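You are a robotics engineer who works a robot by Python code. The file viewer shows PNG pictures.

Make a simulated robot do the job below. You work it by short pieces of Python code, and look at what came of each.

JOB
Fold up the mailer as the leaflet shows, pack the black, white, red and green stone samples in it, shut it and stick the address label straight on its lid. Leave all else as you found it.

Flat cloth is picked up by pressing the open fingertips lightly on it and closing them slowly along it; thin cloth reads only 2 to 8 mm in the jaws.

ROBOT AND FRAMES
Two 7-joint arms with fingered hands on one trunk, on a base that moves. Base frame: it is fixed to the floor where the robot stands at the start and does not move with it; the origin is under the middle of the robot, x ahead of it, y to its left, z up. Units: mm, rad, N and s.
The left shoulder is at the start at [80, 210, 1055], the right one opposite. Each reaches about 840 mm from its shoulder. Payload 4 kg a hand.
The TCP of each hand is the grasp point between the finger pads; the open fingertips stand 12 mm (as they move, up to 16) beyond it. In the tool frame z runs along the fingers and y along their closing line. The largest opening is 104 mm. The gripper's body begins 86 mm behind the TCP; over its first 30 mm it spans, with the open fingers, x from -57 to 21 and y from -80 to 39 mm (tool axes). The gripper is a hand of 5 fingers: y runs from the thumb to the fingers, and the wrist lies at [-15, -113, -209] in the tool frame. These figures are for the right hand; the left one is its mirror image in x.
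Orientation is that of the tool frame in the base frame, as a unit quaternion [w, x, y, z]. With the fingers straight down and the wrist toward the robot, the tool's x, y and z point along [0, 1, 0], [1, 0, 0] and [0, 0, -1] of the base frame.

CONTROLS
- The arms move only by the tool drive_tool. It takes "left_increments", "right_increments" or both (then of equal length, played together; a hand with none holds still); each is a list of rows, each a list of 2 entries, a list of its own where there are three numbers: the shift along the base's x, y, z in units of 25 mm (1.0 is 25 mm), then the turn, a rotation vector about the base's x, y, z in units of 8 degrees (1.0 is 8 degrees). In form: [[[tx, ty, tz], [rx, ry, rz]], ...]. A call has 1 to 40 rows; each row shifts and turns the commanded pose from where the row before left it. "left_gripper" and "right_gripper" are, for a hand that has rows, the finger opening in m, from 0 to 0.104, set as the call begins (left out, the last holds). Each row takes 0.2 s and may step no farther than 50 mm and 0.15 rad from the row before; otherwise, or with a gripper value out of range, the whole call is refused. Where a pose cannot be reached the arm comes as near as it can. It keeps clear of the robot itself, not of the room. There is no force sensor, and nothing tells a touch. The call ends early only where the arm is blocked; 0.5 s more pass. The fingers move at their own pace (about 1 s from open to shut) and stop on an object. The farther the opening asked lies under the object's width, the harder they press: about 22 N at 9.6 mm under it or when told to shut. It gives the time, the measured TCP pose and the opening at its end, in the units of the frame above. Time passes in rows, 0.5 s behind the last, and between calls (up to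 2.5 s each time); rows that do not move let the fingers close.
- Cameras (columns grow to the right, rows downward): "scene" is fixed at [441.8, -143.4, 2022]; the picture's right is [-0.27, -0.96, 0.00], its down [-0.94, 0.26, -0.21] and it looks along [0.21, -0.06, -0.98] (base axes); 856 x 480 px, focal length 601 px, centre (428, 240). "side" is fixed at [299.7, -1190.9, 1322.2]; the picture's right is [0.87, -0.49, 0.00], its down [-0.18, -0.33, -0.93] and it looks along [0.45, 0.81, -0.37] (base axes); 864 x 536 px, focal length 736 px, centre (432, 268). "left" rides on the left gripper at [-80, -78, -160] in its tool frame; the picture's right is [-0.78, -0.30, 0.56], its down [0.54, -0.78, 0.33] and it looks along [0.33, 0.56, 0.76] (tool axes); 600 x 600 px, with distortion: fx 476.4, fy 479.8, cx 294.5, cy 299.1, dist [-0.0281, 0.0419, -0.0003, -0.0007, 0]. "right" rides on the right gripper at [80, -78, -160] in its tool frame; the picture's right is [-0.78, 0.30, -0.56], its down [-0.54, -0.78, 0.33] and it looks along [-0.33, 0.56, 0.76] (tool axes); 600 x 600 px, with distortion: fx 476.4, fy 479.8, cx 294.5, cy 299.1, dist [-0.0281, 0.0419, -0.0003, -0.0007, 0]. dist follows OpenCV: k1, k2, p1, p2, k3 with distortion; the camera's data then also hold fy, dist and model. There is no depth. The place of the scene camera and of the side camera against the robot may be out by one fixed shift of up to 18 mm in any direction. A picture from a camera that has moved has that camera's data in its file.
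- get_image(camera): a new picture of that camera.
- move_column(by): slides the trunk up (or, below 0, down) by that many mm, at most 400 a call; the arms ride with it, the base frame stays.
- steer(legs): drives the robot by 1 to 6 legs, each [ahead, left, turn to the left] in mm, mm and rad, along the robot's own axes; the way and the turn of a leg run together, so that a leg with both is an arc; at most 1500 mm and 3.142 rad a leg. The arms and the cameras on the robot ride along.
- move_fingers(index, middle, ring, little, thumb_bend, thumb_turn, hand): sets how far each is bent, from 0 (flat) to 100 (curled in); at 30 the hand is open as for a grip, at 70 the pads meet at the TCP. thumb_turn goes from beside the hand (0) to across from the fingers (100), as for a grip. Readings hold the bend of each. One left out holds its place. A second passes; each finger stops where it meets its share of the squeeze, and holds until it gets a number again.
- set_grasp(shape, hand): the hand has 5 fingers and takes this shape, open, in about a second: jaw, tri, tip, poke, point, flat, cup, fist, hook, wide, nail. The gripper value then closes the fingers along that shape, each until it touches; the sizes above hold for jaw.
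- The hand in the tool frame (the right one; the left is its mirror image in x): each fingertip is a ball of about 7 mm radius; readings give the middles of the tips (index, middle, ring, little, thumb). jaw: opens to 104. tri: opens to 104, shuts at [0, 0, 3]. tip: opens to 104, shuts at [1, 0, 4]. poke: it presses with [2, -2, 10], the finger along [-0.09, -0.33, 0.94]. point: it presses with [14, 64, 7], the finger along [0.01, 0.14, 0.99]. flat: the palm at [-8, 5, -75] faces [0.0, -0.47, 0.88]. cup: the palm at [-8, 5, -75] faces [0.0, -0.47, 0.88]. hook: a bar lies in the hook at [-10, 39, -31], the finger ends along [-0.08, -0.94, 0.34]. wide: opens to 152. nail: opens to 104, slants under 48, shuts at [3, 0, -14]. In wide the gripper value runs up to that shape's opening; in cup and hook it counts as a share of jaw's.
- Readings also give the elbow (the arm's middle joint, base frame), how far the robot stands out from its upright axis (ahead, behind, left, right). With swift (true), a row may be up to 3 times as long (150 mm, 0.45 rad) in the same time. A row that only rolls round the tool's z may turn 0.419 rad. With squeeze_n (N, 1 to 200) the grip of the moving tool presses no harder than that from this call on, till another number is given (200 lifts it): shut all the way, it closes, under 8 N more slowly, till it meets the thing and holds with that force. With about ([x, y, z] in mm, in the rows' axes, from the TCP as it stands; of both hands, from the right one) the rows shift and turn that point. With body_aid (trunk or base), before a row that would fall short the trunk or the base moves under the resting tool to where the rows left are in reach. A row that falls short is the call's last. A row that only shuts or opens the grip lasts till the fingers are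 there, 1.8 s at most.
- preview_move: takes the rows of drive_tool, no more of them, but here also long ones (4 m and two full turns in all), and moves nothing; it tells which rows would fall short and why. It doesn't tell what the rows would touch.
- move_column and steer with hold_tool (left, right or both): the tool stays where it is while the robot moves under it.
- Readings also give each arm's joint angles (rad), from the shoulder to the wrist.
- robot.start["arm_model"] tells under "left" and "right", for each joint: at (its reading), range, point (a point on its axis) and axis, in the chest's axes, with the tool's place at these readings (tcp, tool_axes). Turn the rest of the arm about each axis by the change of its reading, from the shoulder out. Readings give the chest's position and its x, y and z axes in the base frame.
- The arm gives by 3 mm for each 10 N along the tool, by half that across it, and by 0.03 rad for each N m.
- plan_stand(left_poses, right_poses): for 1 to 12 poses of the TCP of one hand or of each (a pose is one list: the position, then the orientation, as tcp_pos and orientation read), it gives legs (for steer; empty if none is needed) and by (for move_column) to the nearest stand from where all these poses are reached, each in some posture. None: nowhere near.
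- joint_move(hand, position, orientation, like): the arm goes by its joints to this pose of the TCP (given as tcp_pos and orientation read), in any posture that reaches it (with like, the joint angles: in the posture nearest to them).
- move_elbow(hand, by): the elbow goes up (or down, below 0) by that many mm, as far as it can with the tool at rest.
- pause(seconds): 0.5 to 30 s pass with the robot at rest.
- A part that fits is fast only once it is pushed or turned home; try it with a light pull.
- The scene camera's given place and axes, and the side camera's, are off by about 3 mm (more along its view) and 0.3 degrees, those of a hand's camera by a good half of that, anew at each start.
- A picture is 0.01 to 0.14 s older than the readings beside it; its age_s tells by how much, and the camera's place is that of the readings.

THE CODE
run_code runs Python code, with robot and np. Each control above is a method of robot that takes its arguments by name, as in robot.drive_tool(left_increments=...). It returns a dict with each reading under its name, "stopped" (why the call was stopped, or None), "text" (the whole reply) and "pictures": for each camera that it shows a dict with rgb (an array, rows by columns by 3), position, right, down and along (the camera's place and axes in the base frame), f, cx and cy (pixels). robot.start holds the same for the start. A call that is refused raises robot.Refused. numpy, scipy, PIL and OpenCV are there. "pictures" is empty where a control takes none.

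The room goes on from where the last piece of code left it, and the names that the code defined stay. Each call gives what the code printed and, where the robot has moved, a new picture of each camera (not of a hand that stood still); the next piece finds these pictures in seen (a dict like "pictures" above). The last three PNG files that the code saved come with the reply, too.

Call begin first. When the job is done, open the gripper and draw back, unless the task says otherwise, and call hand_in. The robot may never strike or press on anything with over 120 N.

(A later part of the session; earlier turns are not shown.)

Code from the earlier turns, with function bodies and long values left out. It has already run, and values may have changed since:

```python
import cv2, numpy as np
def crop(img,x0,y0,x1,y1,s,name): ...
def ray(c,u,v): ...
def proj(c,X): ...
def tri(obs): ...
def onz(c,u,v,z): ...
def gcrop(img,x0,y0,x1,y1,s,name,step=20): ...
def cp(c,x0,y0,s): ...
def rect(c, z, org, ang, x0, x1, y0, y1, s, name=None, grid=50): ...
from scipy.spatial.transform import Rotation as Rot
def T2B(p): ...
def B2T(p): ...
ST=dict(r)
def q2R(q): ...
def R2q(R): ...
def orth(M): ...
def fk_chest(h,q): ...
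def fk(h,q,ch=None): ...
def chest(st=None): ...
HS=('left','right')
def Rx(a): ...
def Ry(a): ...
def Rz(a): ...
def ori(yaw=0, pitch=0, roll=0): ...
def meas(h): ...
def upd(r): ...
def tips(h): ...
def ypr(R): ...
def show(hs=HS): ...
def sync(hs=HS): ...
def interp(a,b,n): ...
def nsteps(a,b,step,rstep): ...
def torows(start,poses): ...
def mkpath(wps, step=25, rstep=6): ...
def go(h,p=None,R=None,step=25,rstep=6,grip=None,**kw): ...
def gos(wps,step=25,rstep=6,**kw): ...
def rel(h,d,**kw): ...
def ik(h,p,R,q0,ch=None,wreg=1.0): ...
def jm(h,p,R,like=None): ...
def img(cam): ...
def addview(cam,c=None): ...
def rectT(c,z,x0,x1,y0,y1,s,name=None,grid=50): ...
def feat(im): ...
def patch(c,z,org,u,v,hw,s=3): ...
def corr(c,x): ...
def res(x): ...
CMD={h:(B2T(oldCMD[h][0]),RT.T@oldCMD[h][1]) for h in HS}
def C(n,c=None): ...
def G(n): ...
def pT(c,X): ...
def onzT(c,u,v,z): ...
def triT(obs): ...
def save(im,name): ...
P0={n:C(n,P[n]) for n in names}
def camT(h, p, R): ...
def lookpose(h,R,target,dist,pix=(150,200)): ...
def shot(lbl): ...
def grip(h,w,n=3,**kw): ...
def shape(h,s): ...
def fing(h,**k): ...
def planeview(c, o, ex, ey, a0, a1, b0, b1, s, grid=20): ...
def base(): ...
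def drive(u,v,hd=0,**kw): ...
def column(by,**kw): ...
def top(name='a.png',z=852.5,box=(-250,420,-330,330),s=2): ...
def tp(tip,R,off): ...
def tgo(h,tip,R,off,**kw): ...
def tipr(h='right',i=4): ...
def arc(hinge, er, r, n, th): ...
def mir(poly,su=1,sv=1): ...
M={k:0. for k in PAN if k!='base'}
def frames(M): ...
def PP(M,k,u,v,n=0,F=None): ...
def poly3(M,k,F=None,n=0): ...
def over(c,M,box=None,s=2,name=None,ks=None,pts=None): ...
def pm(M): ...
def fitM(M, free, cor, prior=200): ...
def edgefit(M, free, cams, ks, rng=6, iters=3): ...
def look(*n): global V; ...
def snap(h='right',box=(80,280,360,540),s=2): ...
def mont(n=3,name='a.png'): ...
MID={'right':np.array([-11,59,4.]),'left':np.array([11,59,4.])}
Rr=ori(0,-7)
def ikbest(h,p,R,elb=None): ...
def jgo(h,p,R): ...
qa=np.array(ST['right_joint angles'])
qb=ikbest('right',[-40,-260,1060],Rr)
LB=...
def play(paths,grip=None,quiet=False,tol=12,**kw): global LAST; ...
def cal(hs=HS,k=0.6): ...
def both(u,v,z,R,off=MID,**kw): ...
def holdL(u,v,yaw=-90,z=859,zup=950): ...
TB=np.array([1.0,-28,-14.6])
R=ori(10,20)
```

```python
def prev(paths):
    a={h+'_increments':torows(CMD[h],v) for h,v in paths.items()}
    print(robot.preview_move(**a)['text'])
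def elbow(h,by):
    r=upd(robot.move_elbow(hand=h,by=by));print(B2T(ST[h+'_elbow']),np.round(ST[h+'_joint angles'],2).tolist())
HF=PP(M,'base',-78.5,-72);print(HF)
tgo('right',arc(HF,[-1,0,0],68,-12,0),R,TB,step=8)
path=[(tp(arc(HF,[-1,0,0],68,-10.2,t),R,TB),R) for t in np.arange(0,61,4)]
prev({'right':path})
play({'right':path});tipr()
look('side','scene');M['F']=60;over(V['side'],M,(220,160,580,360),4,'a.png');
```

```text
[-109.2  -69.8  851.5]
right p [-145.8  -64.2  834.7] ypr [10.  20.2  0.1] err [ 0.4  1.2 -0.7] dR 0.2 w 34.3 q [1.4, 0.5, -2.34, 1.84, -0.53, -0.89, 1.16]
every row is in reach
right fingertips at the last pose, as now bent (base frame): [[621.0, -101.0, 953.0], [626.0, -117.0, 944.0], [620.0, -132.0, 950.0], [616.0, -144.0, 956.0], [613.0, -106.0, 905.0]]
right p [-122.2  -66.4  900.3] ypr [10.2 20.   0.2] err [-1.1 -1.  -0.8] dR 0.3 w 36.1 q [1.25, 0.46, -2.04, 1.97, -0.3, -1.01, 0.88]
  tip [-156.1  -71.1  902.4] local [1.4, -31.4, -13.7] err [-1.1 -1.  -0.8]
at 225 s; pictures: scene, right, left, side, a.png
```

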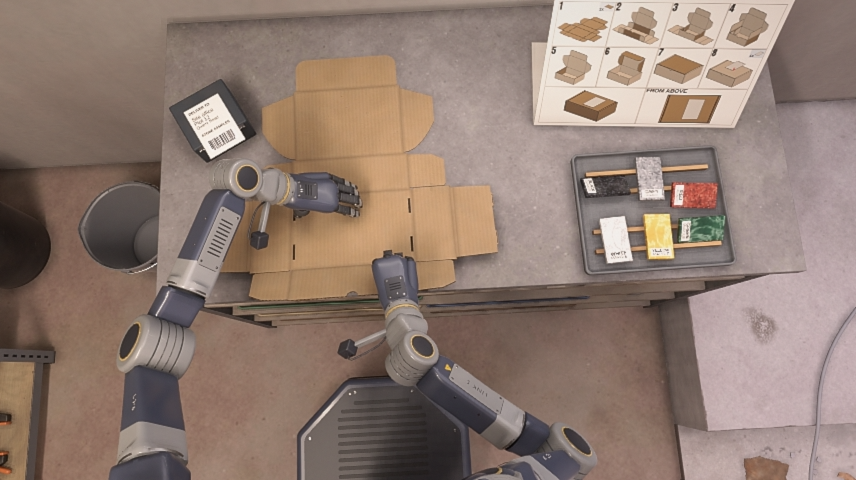

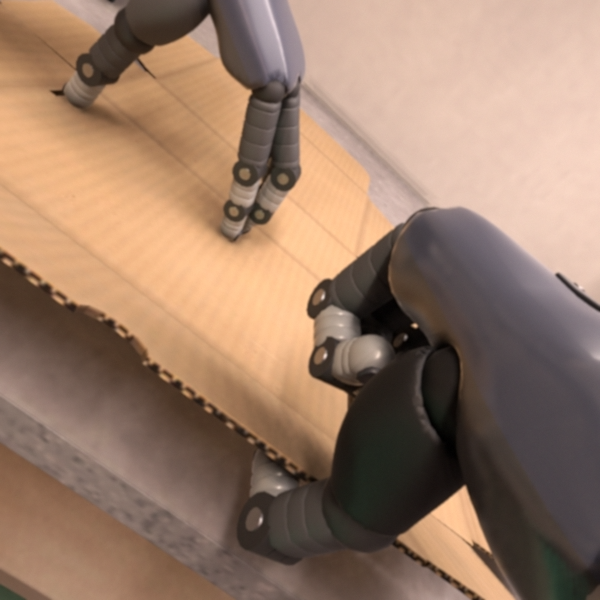

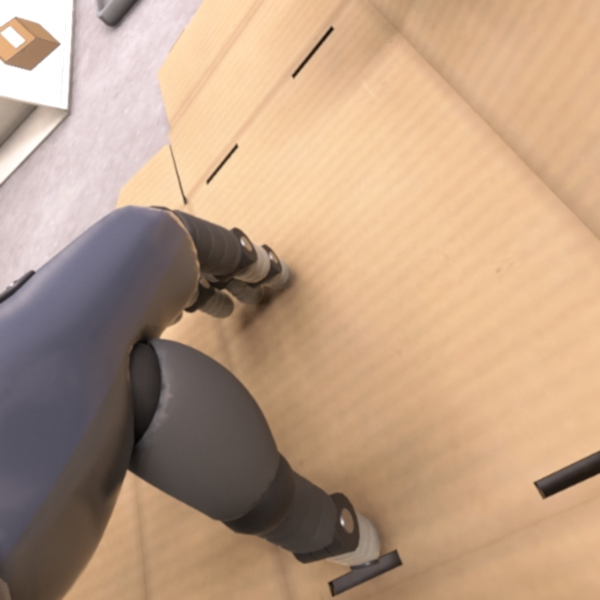

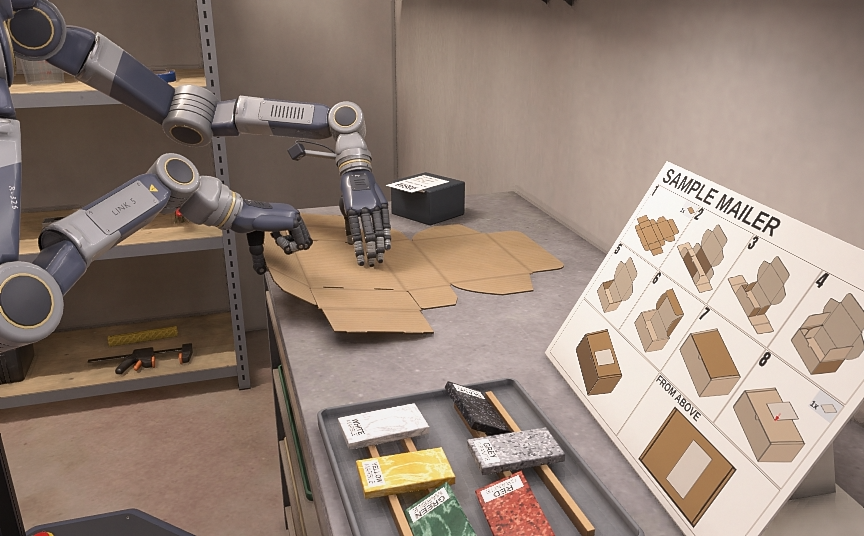

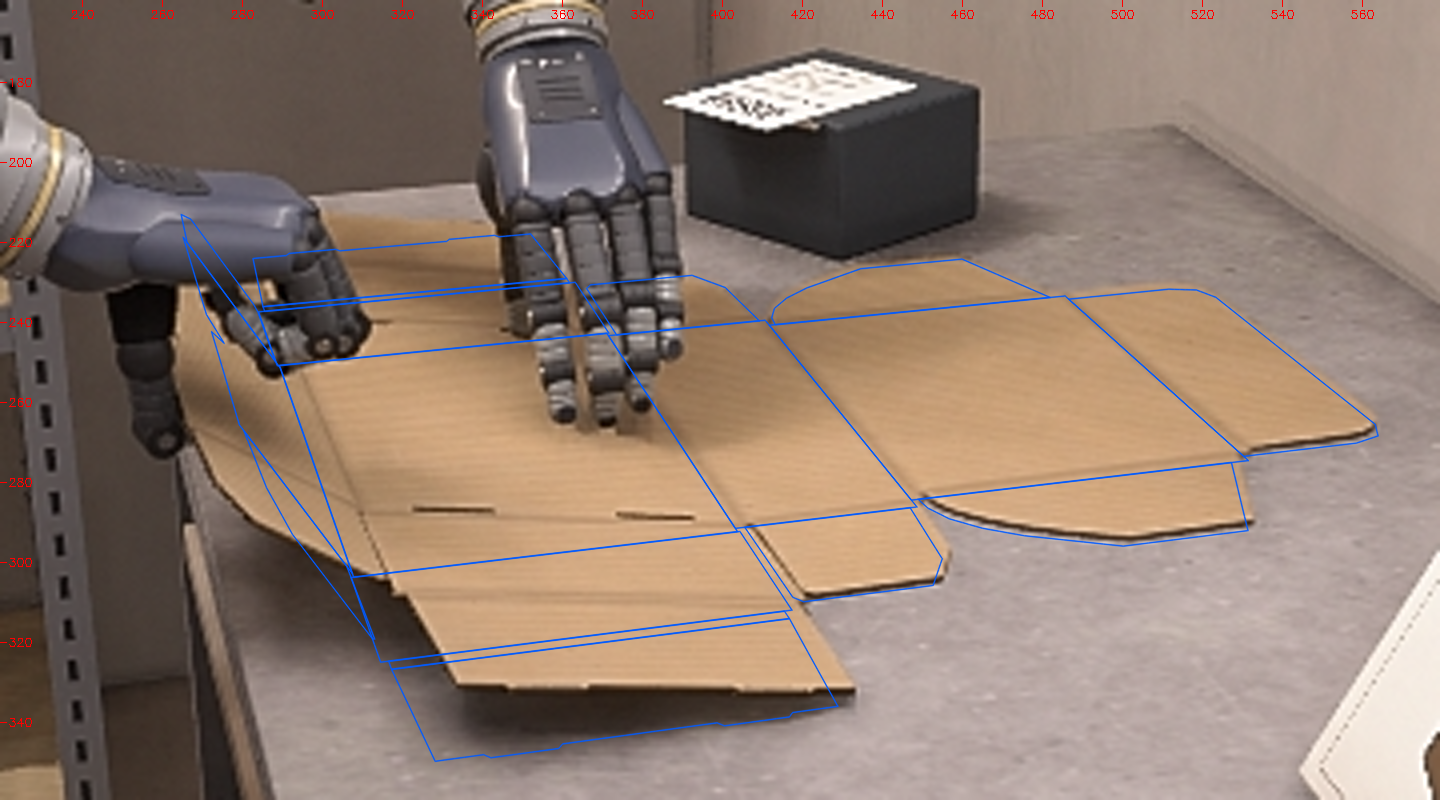

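```python
show(['left']);print(tips('left'),ST['left_fingertips'])
play({'right':[(tp(arc(HF,[-1,0,0],68,-12,t),R,TB),R) for t in np.arange(56,-1,-4)]},quiet=True)
look('side','scene');M['F']=5;edgefit(M,['u','v','yaw'],[V['scene']],['tuck','wL','wR','rR','eBR'],rng=6);edgefit(M,['F'],[V['side']],['eFR'],rng=10)
over(V['side'],M,(220,160,580,360),4,'a.png');
go('left',[2,50,875],quiet=True)
go('left',[-62,40,875],quiet=True);cal('left');go('left',[-62,40,857],step=4)
```

```text
left p [  6.3  49.1 869.4] ypr [-89.7   1.4   0.5] err [ 4.3 -0.9 10.4] dR 1.5 w 95.4 q [0.23, 1.0, -0.96, 0.73, 1.41, -1.28, -1.34]
[[  0.3  -8.  868.2]
 [ 18.3 -11.1 866.7]
 [ 33.5 -10.6 870.4]
 [ 48.7  -8.6 889.8]
 [  5.7 109.7 866.3]] [[-6.2, 57.0, 2.6], [11.8, 60.1, 4.3], [27.0, 59.8, 0.7], [42.4, 58.3, -18.6], [-0.3, -60.7, 1.6]]
n 130 med 0.18 {'u': -29.3, 'v': 0.5, 'yaw': 1.3}
n 13 med 0.33 {'F': 4.0}
left p [-61.6  40.  863. ] ypr [-90.1   1.1   0.2] err [ 0.4 -0.   6. ] dR 1.3 w 93.5 q [0.39, 0.84, -1.06, 1.11, 1.3, -1.29, -1.15]
at 236 s; pictures: scene, right, left, side, a.png
```

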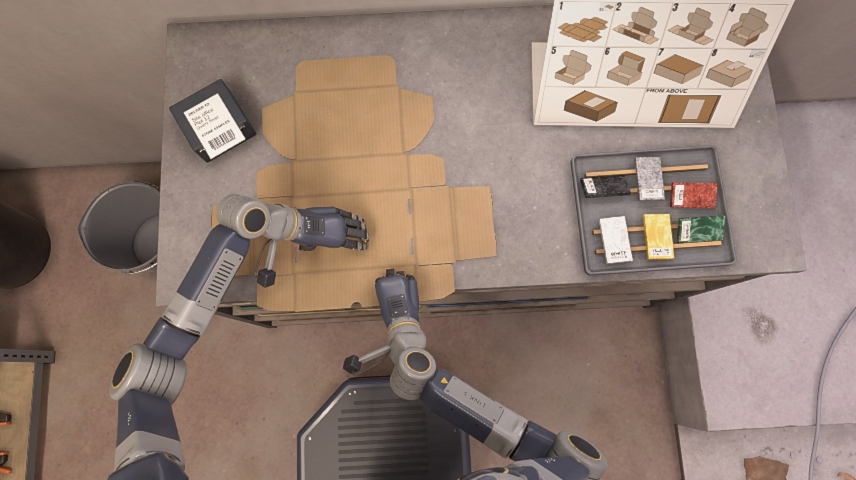

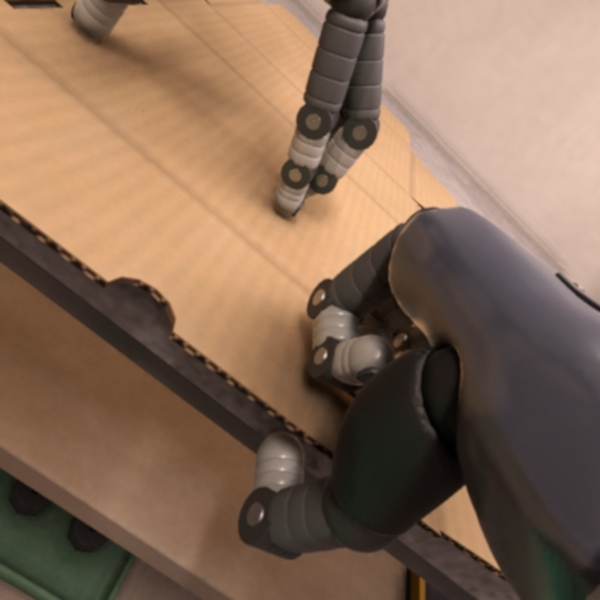

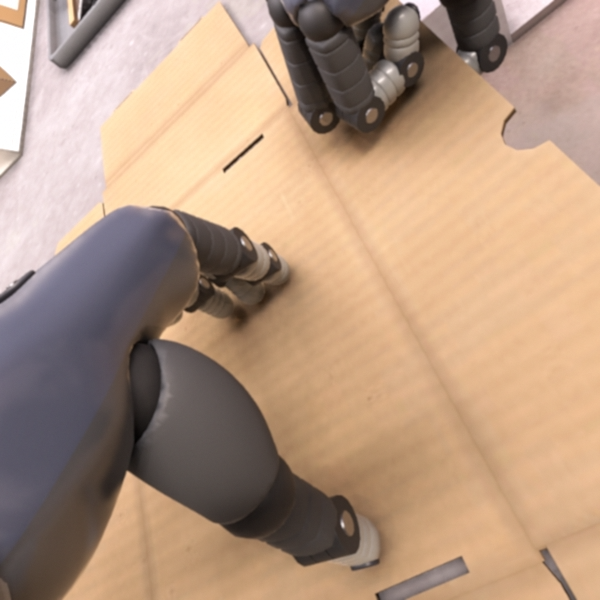

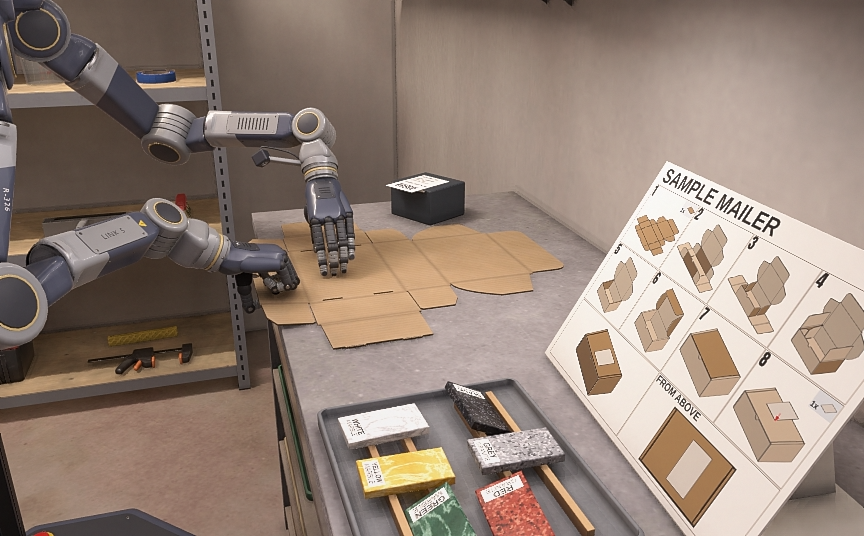

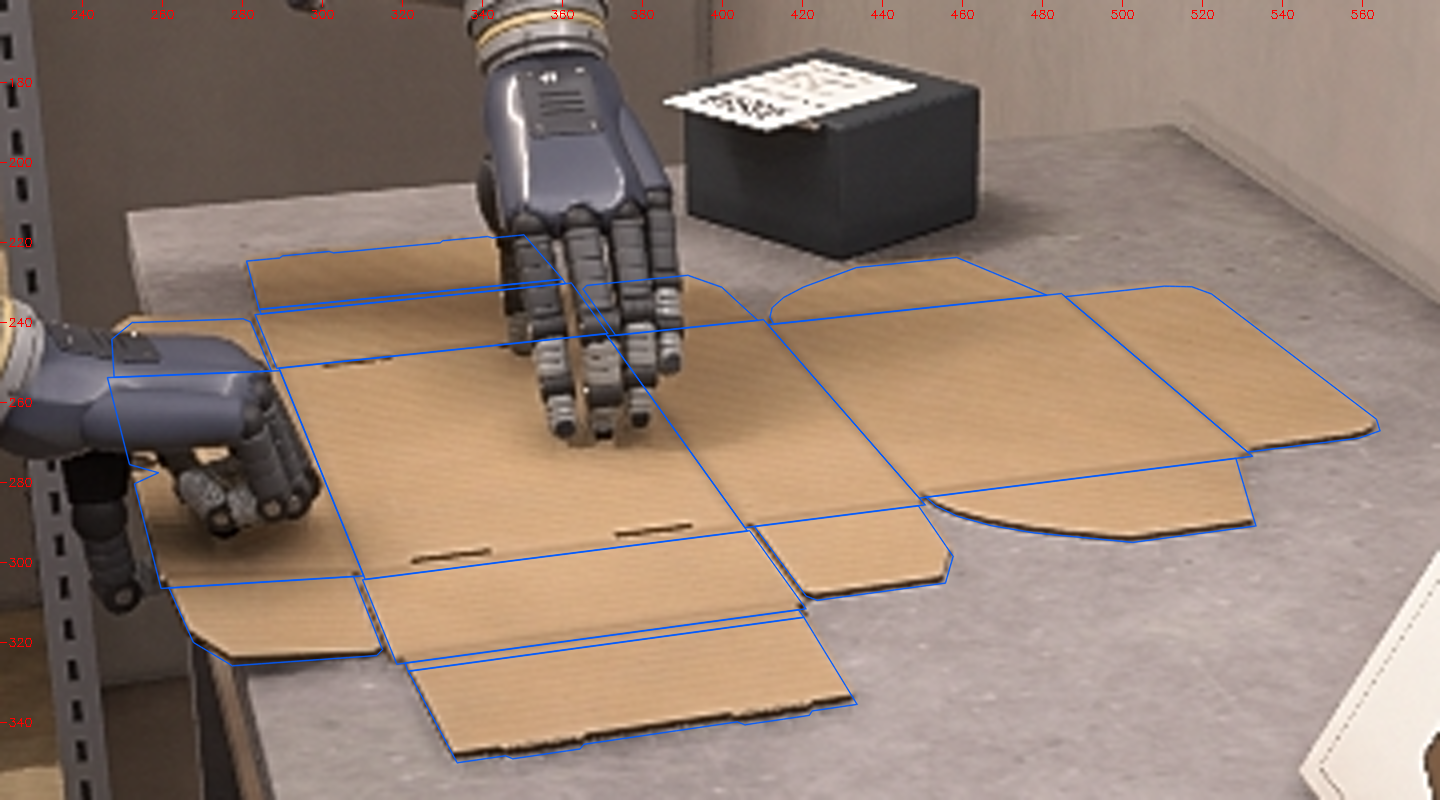

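```python
HF=PP(M,'base',-78.5,-88);er=Rz(M['yaw'])@[-1,0,0];print(HF)
R=ori(5,20)
tgo('right',arc(HF,er,68,-12,1),R,TB,step=8,quiet=True)
play({'right':[(tp(arc(HF,er,68,-10.2,t),R,TB),R) for t in np.arange(5,86,4)]});tipr();show(['left'])
look('side','scene');M['F']=85;over(V['side'],M,(220,160,580,360),4,'a.png');
```

```text
[-105.8  -89.2  851.5]
right p [-90.8 -86.1 913.6] ypr [ 5.3 19.7  0.1] err [-0.3  1.7 -0.6] dR 0.4 w 35.8 q [1.16, 0.39, -1.81, 1.94, -0.26, -1.05, 0.77]
  tip [-125.5  -88.5  916.6] local [0.9, -31.7, -14.6] err [-0.3  1.7 -0.6]
left p [-60.2  39.4 862.2] ypr [-89.7   1.2   0.4] err [ 1.8 -0.6  5.2] dR 1.4 w 94.2 q [0.39, 0.83, -1.06, 1.11, 1.3, -1.28, -1.15]
at 244 s; pictures: scene, right, side, a.png
```

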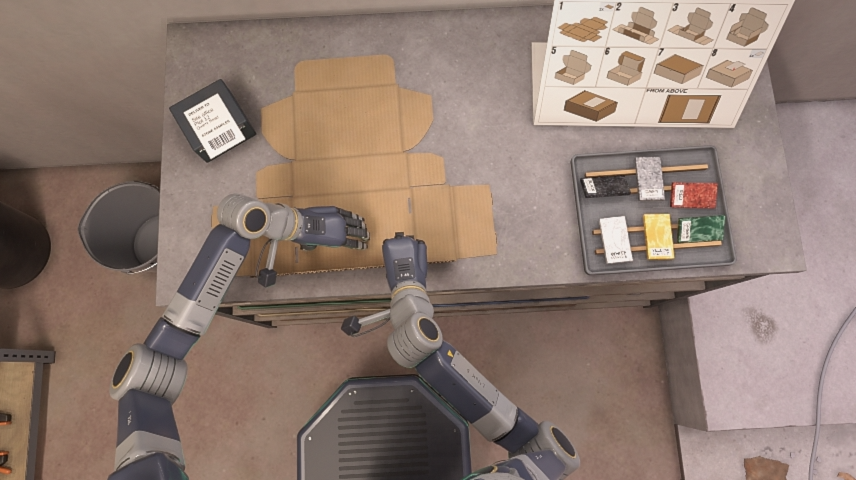

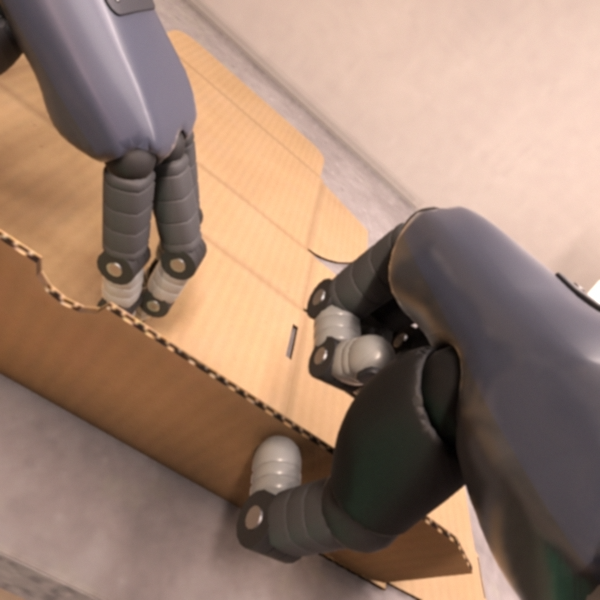

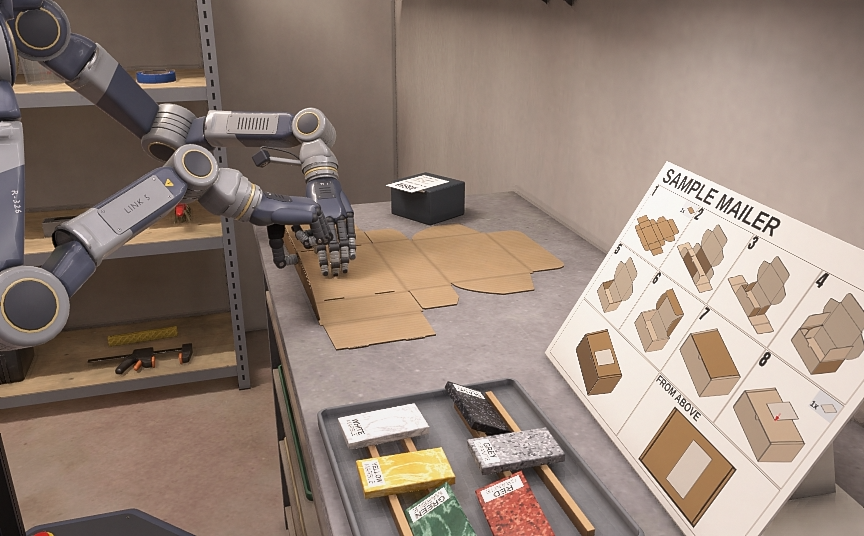

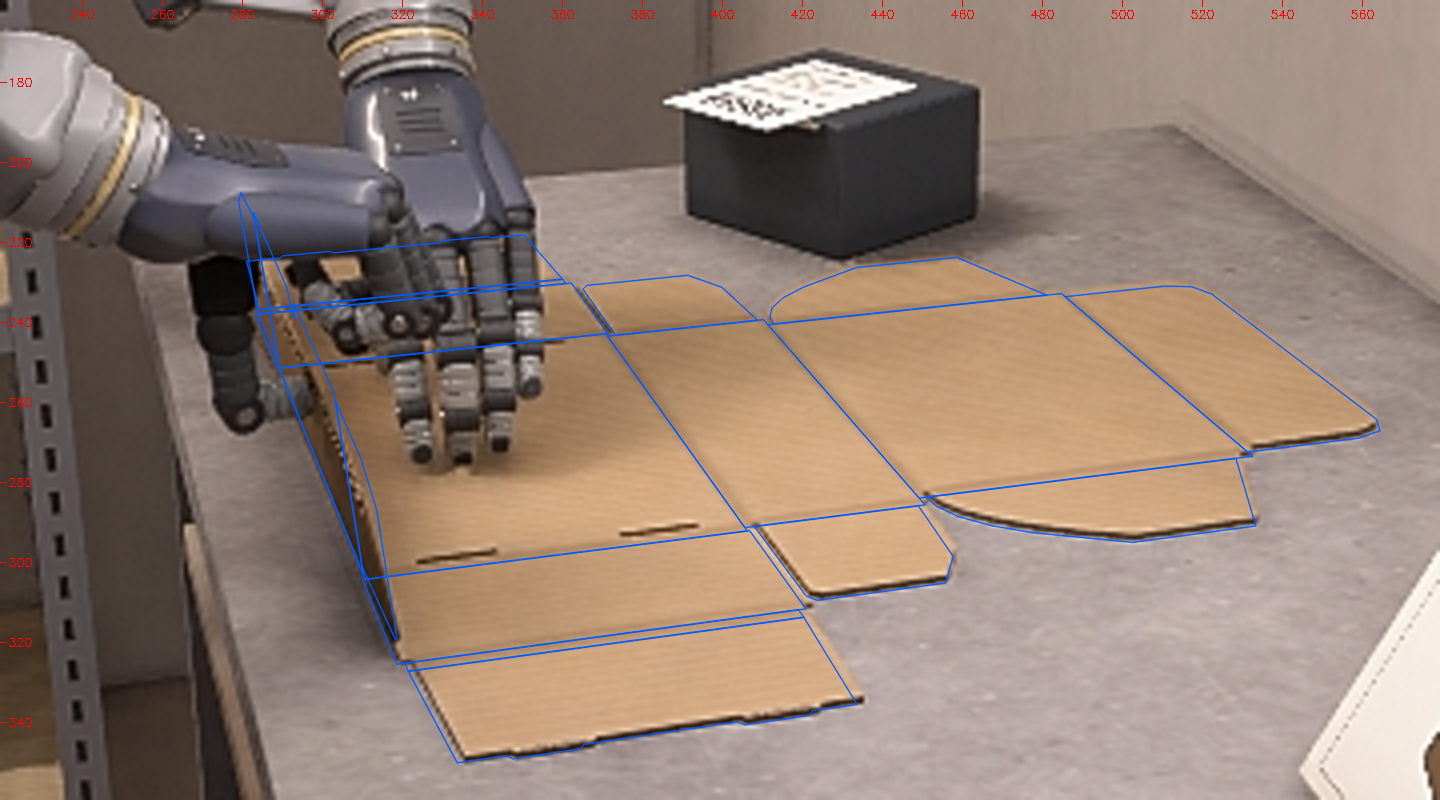

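```python
look('side','scene','right');edgefit(M,['u','v','yaw'],[V['scene']],['tuck','wL','wR','rR','eBR'],rng=6)
M['F']=80;over(V['right'],M,None,2,'a.png',ks=['F','eFR','base'])
play({'right':[(tp(arc(HF,er,68,-12,t),R,TB),R) for t in np.arange(80,34,-5)]},quiet=True)
look('side','scene','right');M['F']=55;edgefit(M,['F'],[V['scene']],['F','eFR','eFL'],rng=8)
over(V['side'],M,(220,160,580,360),4,'b.png');over(V['right'],M,None,2,'c.png',ks=['F','eFR','base']);
```

```text
n 130 med 0.17 {'u': -28.1, 'v': 0.1, 'yaw': 1.8}
n 38 med 0.36 {'F': 43.2}
at 251 s; pictures: scene, right, side, a.png, b.png, c.png
```

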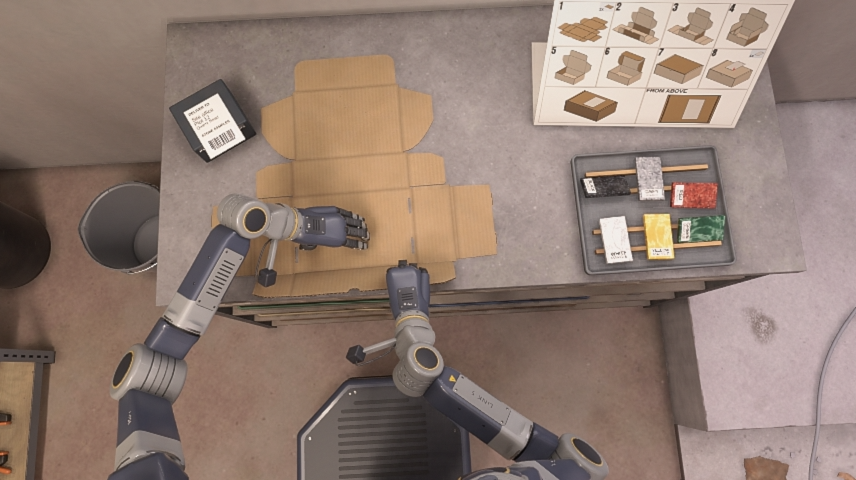

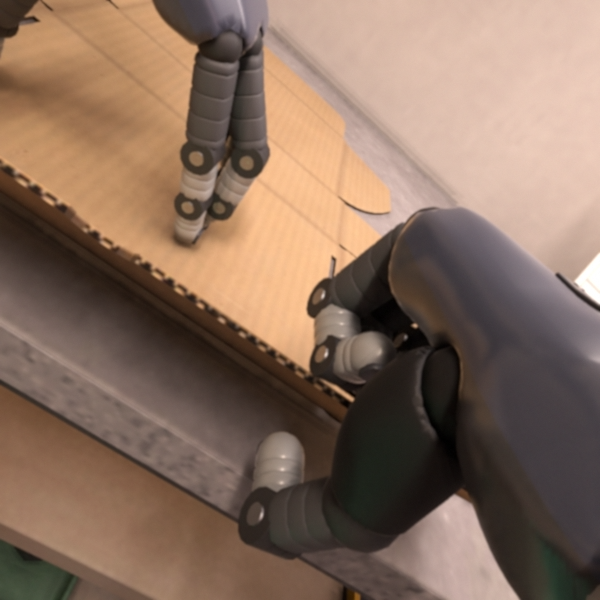

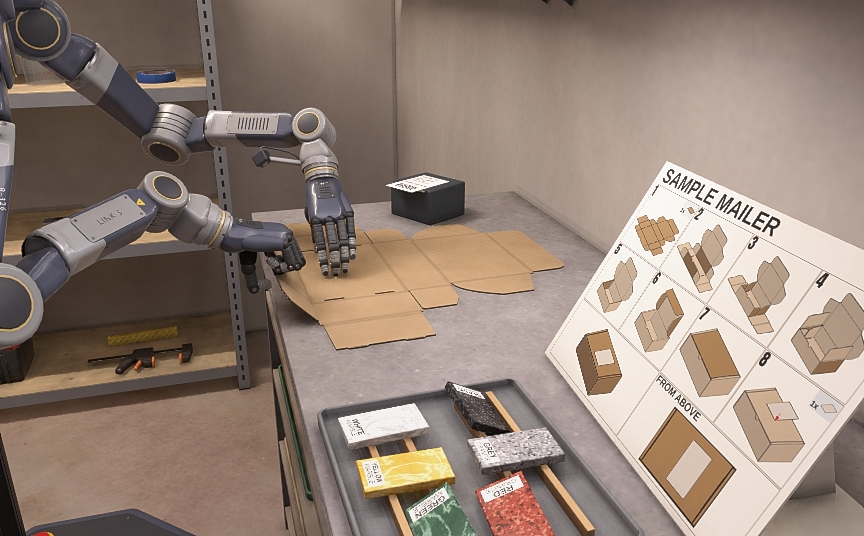

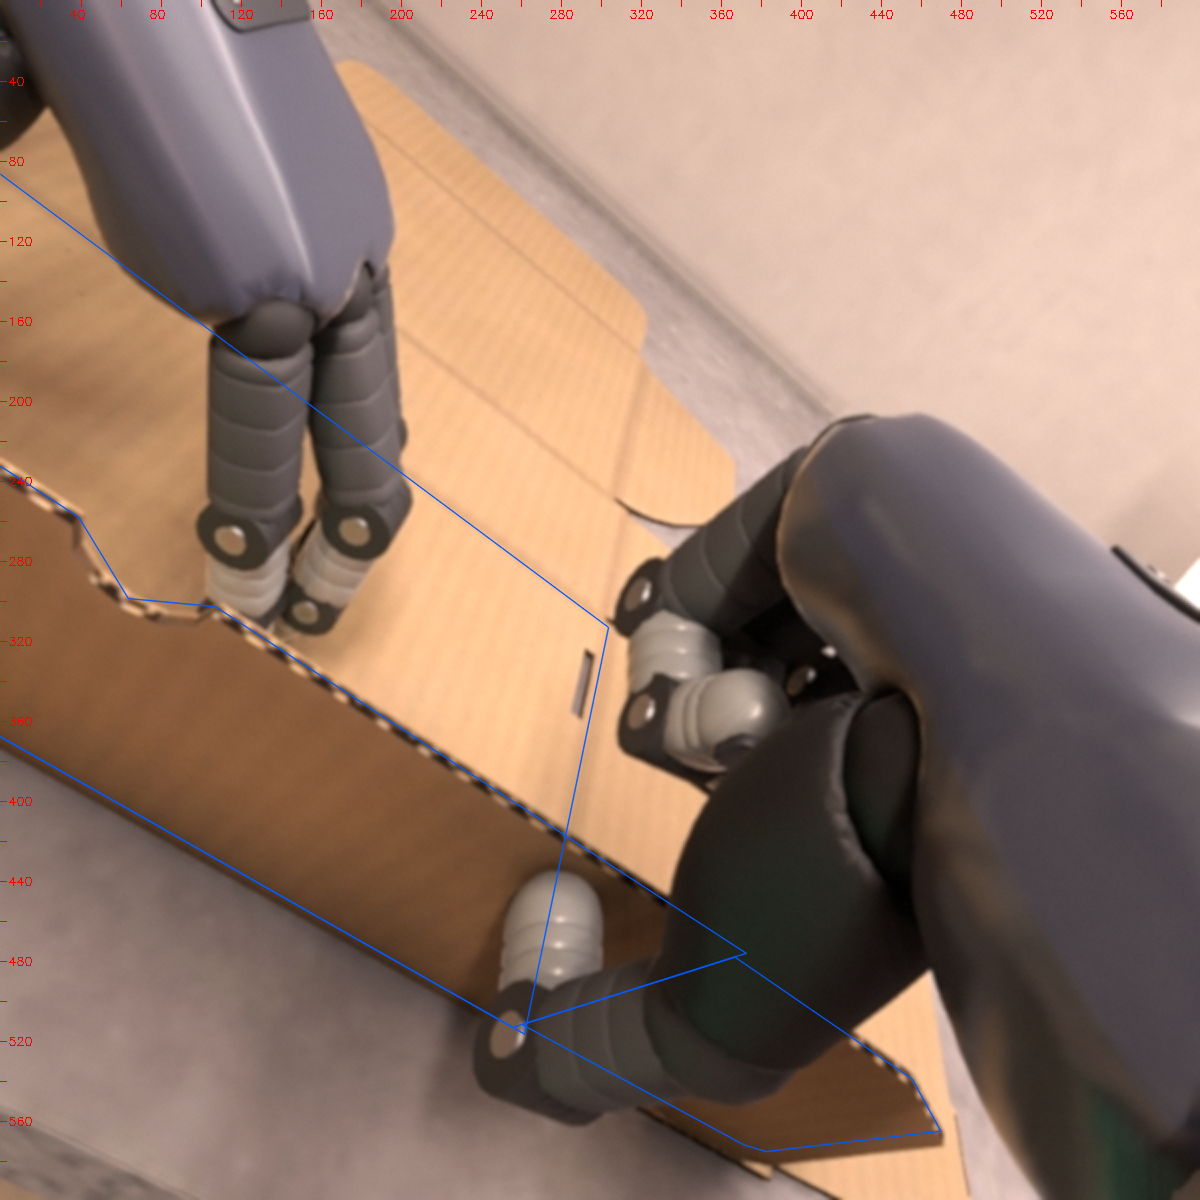

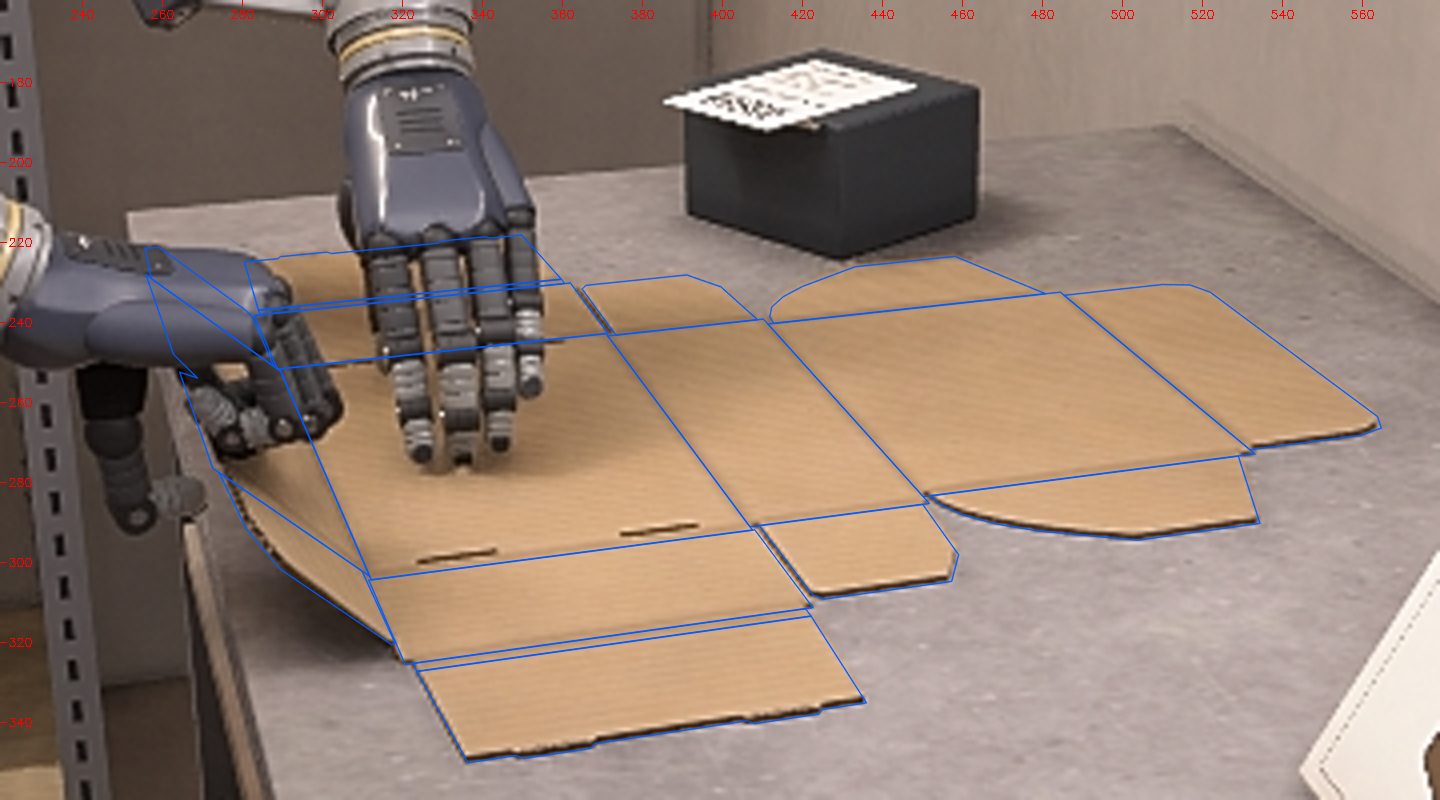

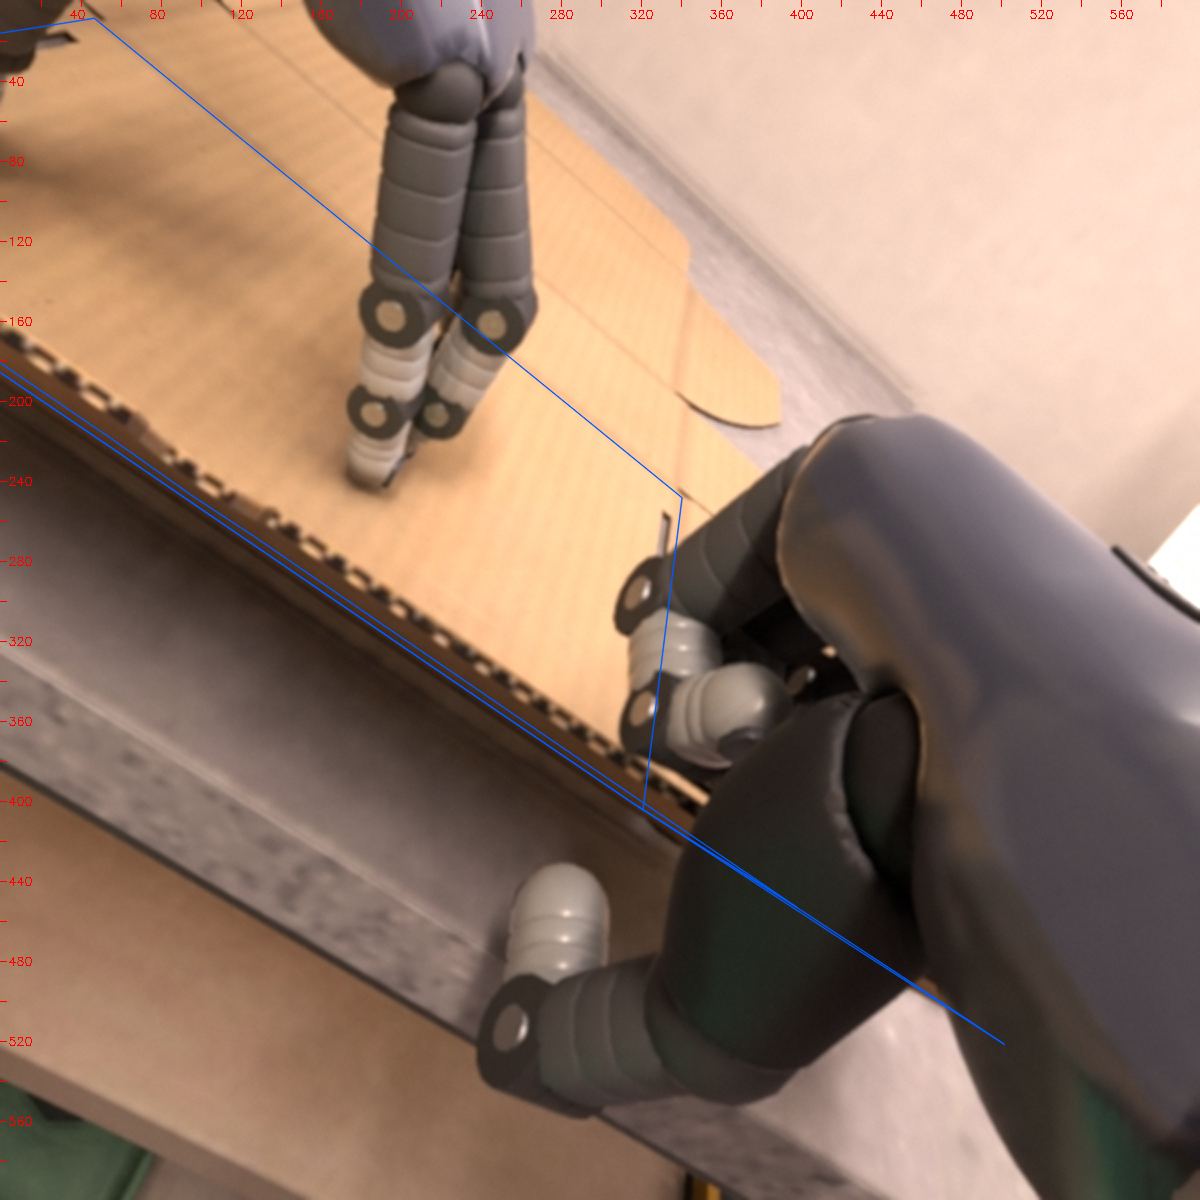

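```python
tgo('right',arc(HF,er,70,-14,47),R,TB,step=8,quiet=True)
look('side','scene','right')
ims=[]
for a in (50,58):
    M['F']=a;ims.append(over(V['right'],M,(0,100,500,600),1.6,None,ks=['F','eFR','base']))
mont(2)
```

```text
at 254 s; pictures: scene, right, side, a.png
```

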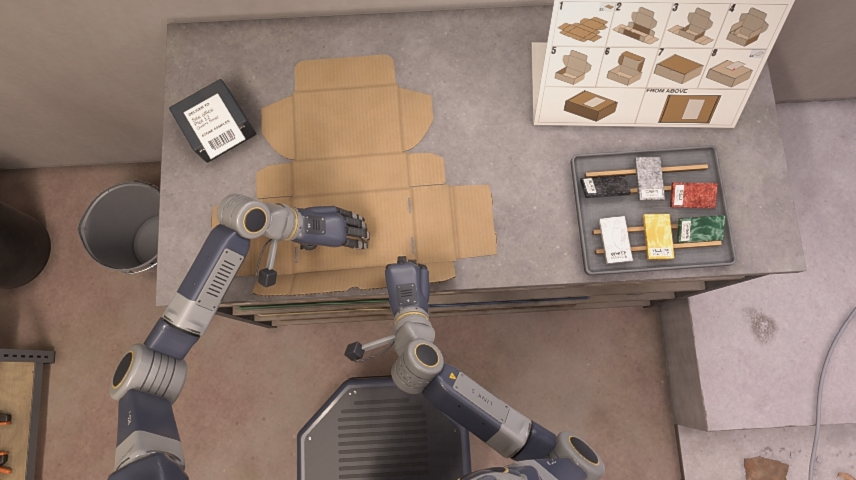

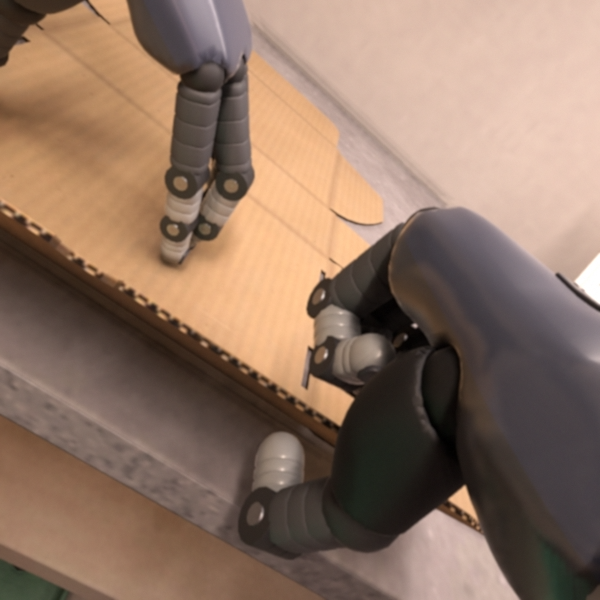

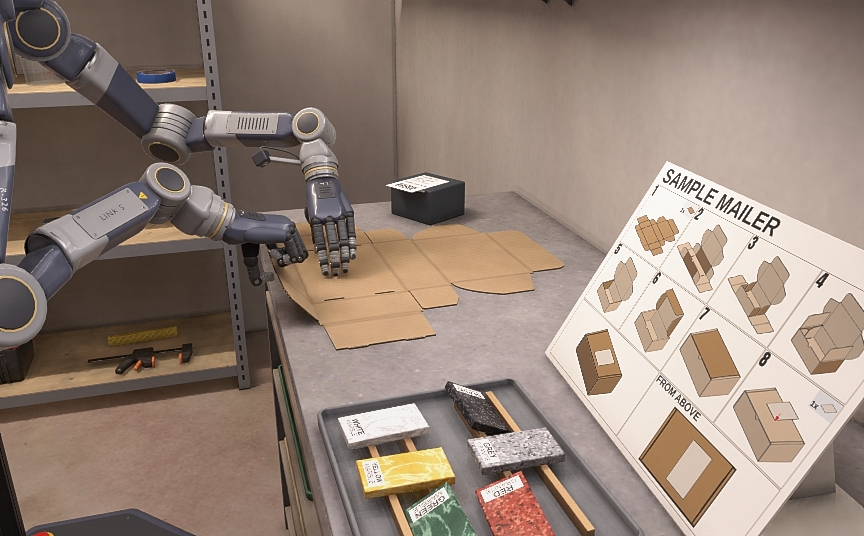

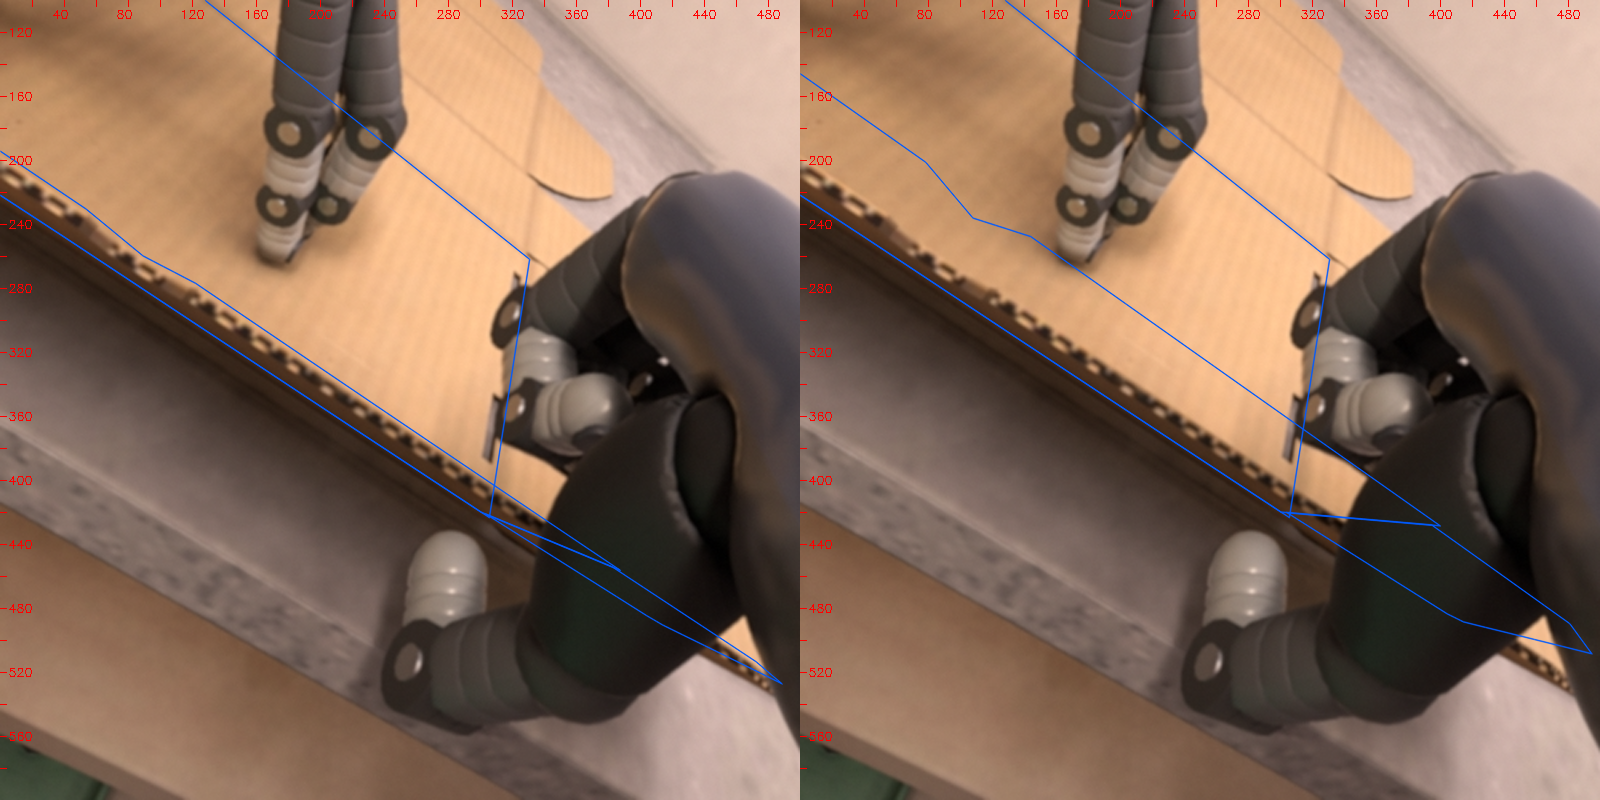

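```python
go('left',[-62,40,875],quiet=True);go('left',[-12,40,875],quiet=True);cal('left');go('left',[-12,40,857],step=4)
HF=PP(M,'base',-78.5,-90);er=Rz(M['yaw'])@[-1,0,0]
def fw(t,n=-10.2,r=68):
    R=ori(5,np.interp(t,[80,130],[20,5]));return (tp(arc(HF,er,r,n,t),R,TB),R)
play({'right':[fw(t) for t in np.arange(50,131,4)]});tipr();show(['left'])
look('side','scene','right');edgefit(M,['u','v','yaw'],[V['scene']],['tuck','wL','wR','rR','eBR'],rng=6)
M['F']=124;over(V['right'],M,None,1.5,'a.png',ks=['F','eFR','base']);over(V['side'],M,(220,160,580,360),4,'b.png');
```

```text
left p [-11.9  40.4 863.2] ypr [-89.9   1.    0.3] err [0.1 0.4 6.2] dR 1.1 w 101.4 q [0.25, 0.96, -0.99, 0.83, 1.39, -1.27, -1.28]
right p [-37.4 -89.7 898.4] ypr [5.2 5.  0.2] err [ 1.4 -0.1  0.4] dR 0.2 w 35.9 q [0.63, 0.63, -1.29, 1.66, 0.17, -1.23, 0.7]
  tip [-69.3 -91.1 909.4] local [1.5, -30.9, -13.8] err [ 1.4 -0.1  0.4]
left p [-11.4  39.3 862.5] ypr [-89.7   1.1   0.5] err [ 0.6 -0.7  5.5] dR 1.3 w 93.2 q [0.25, 0.96, -0.99, 0.83, 1.39, -1.27, -1.28]
n 131 med 0.2 {'u': -26.9, 'v': -0.8, 'yaw': 2.4}
at 264 s; pictures: scene, right, left, side, a.png, b.png
```

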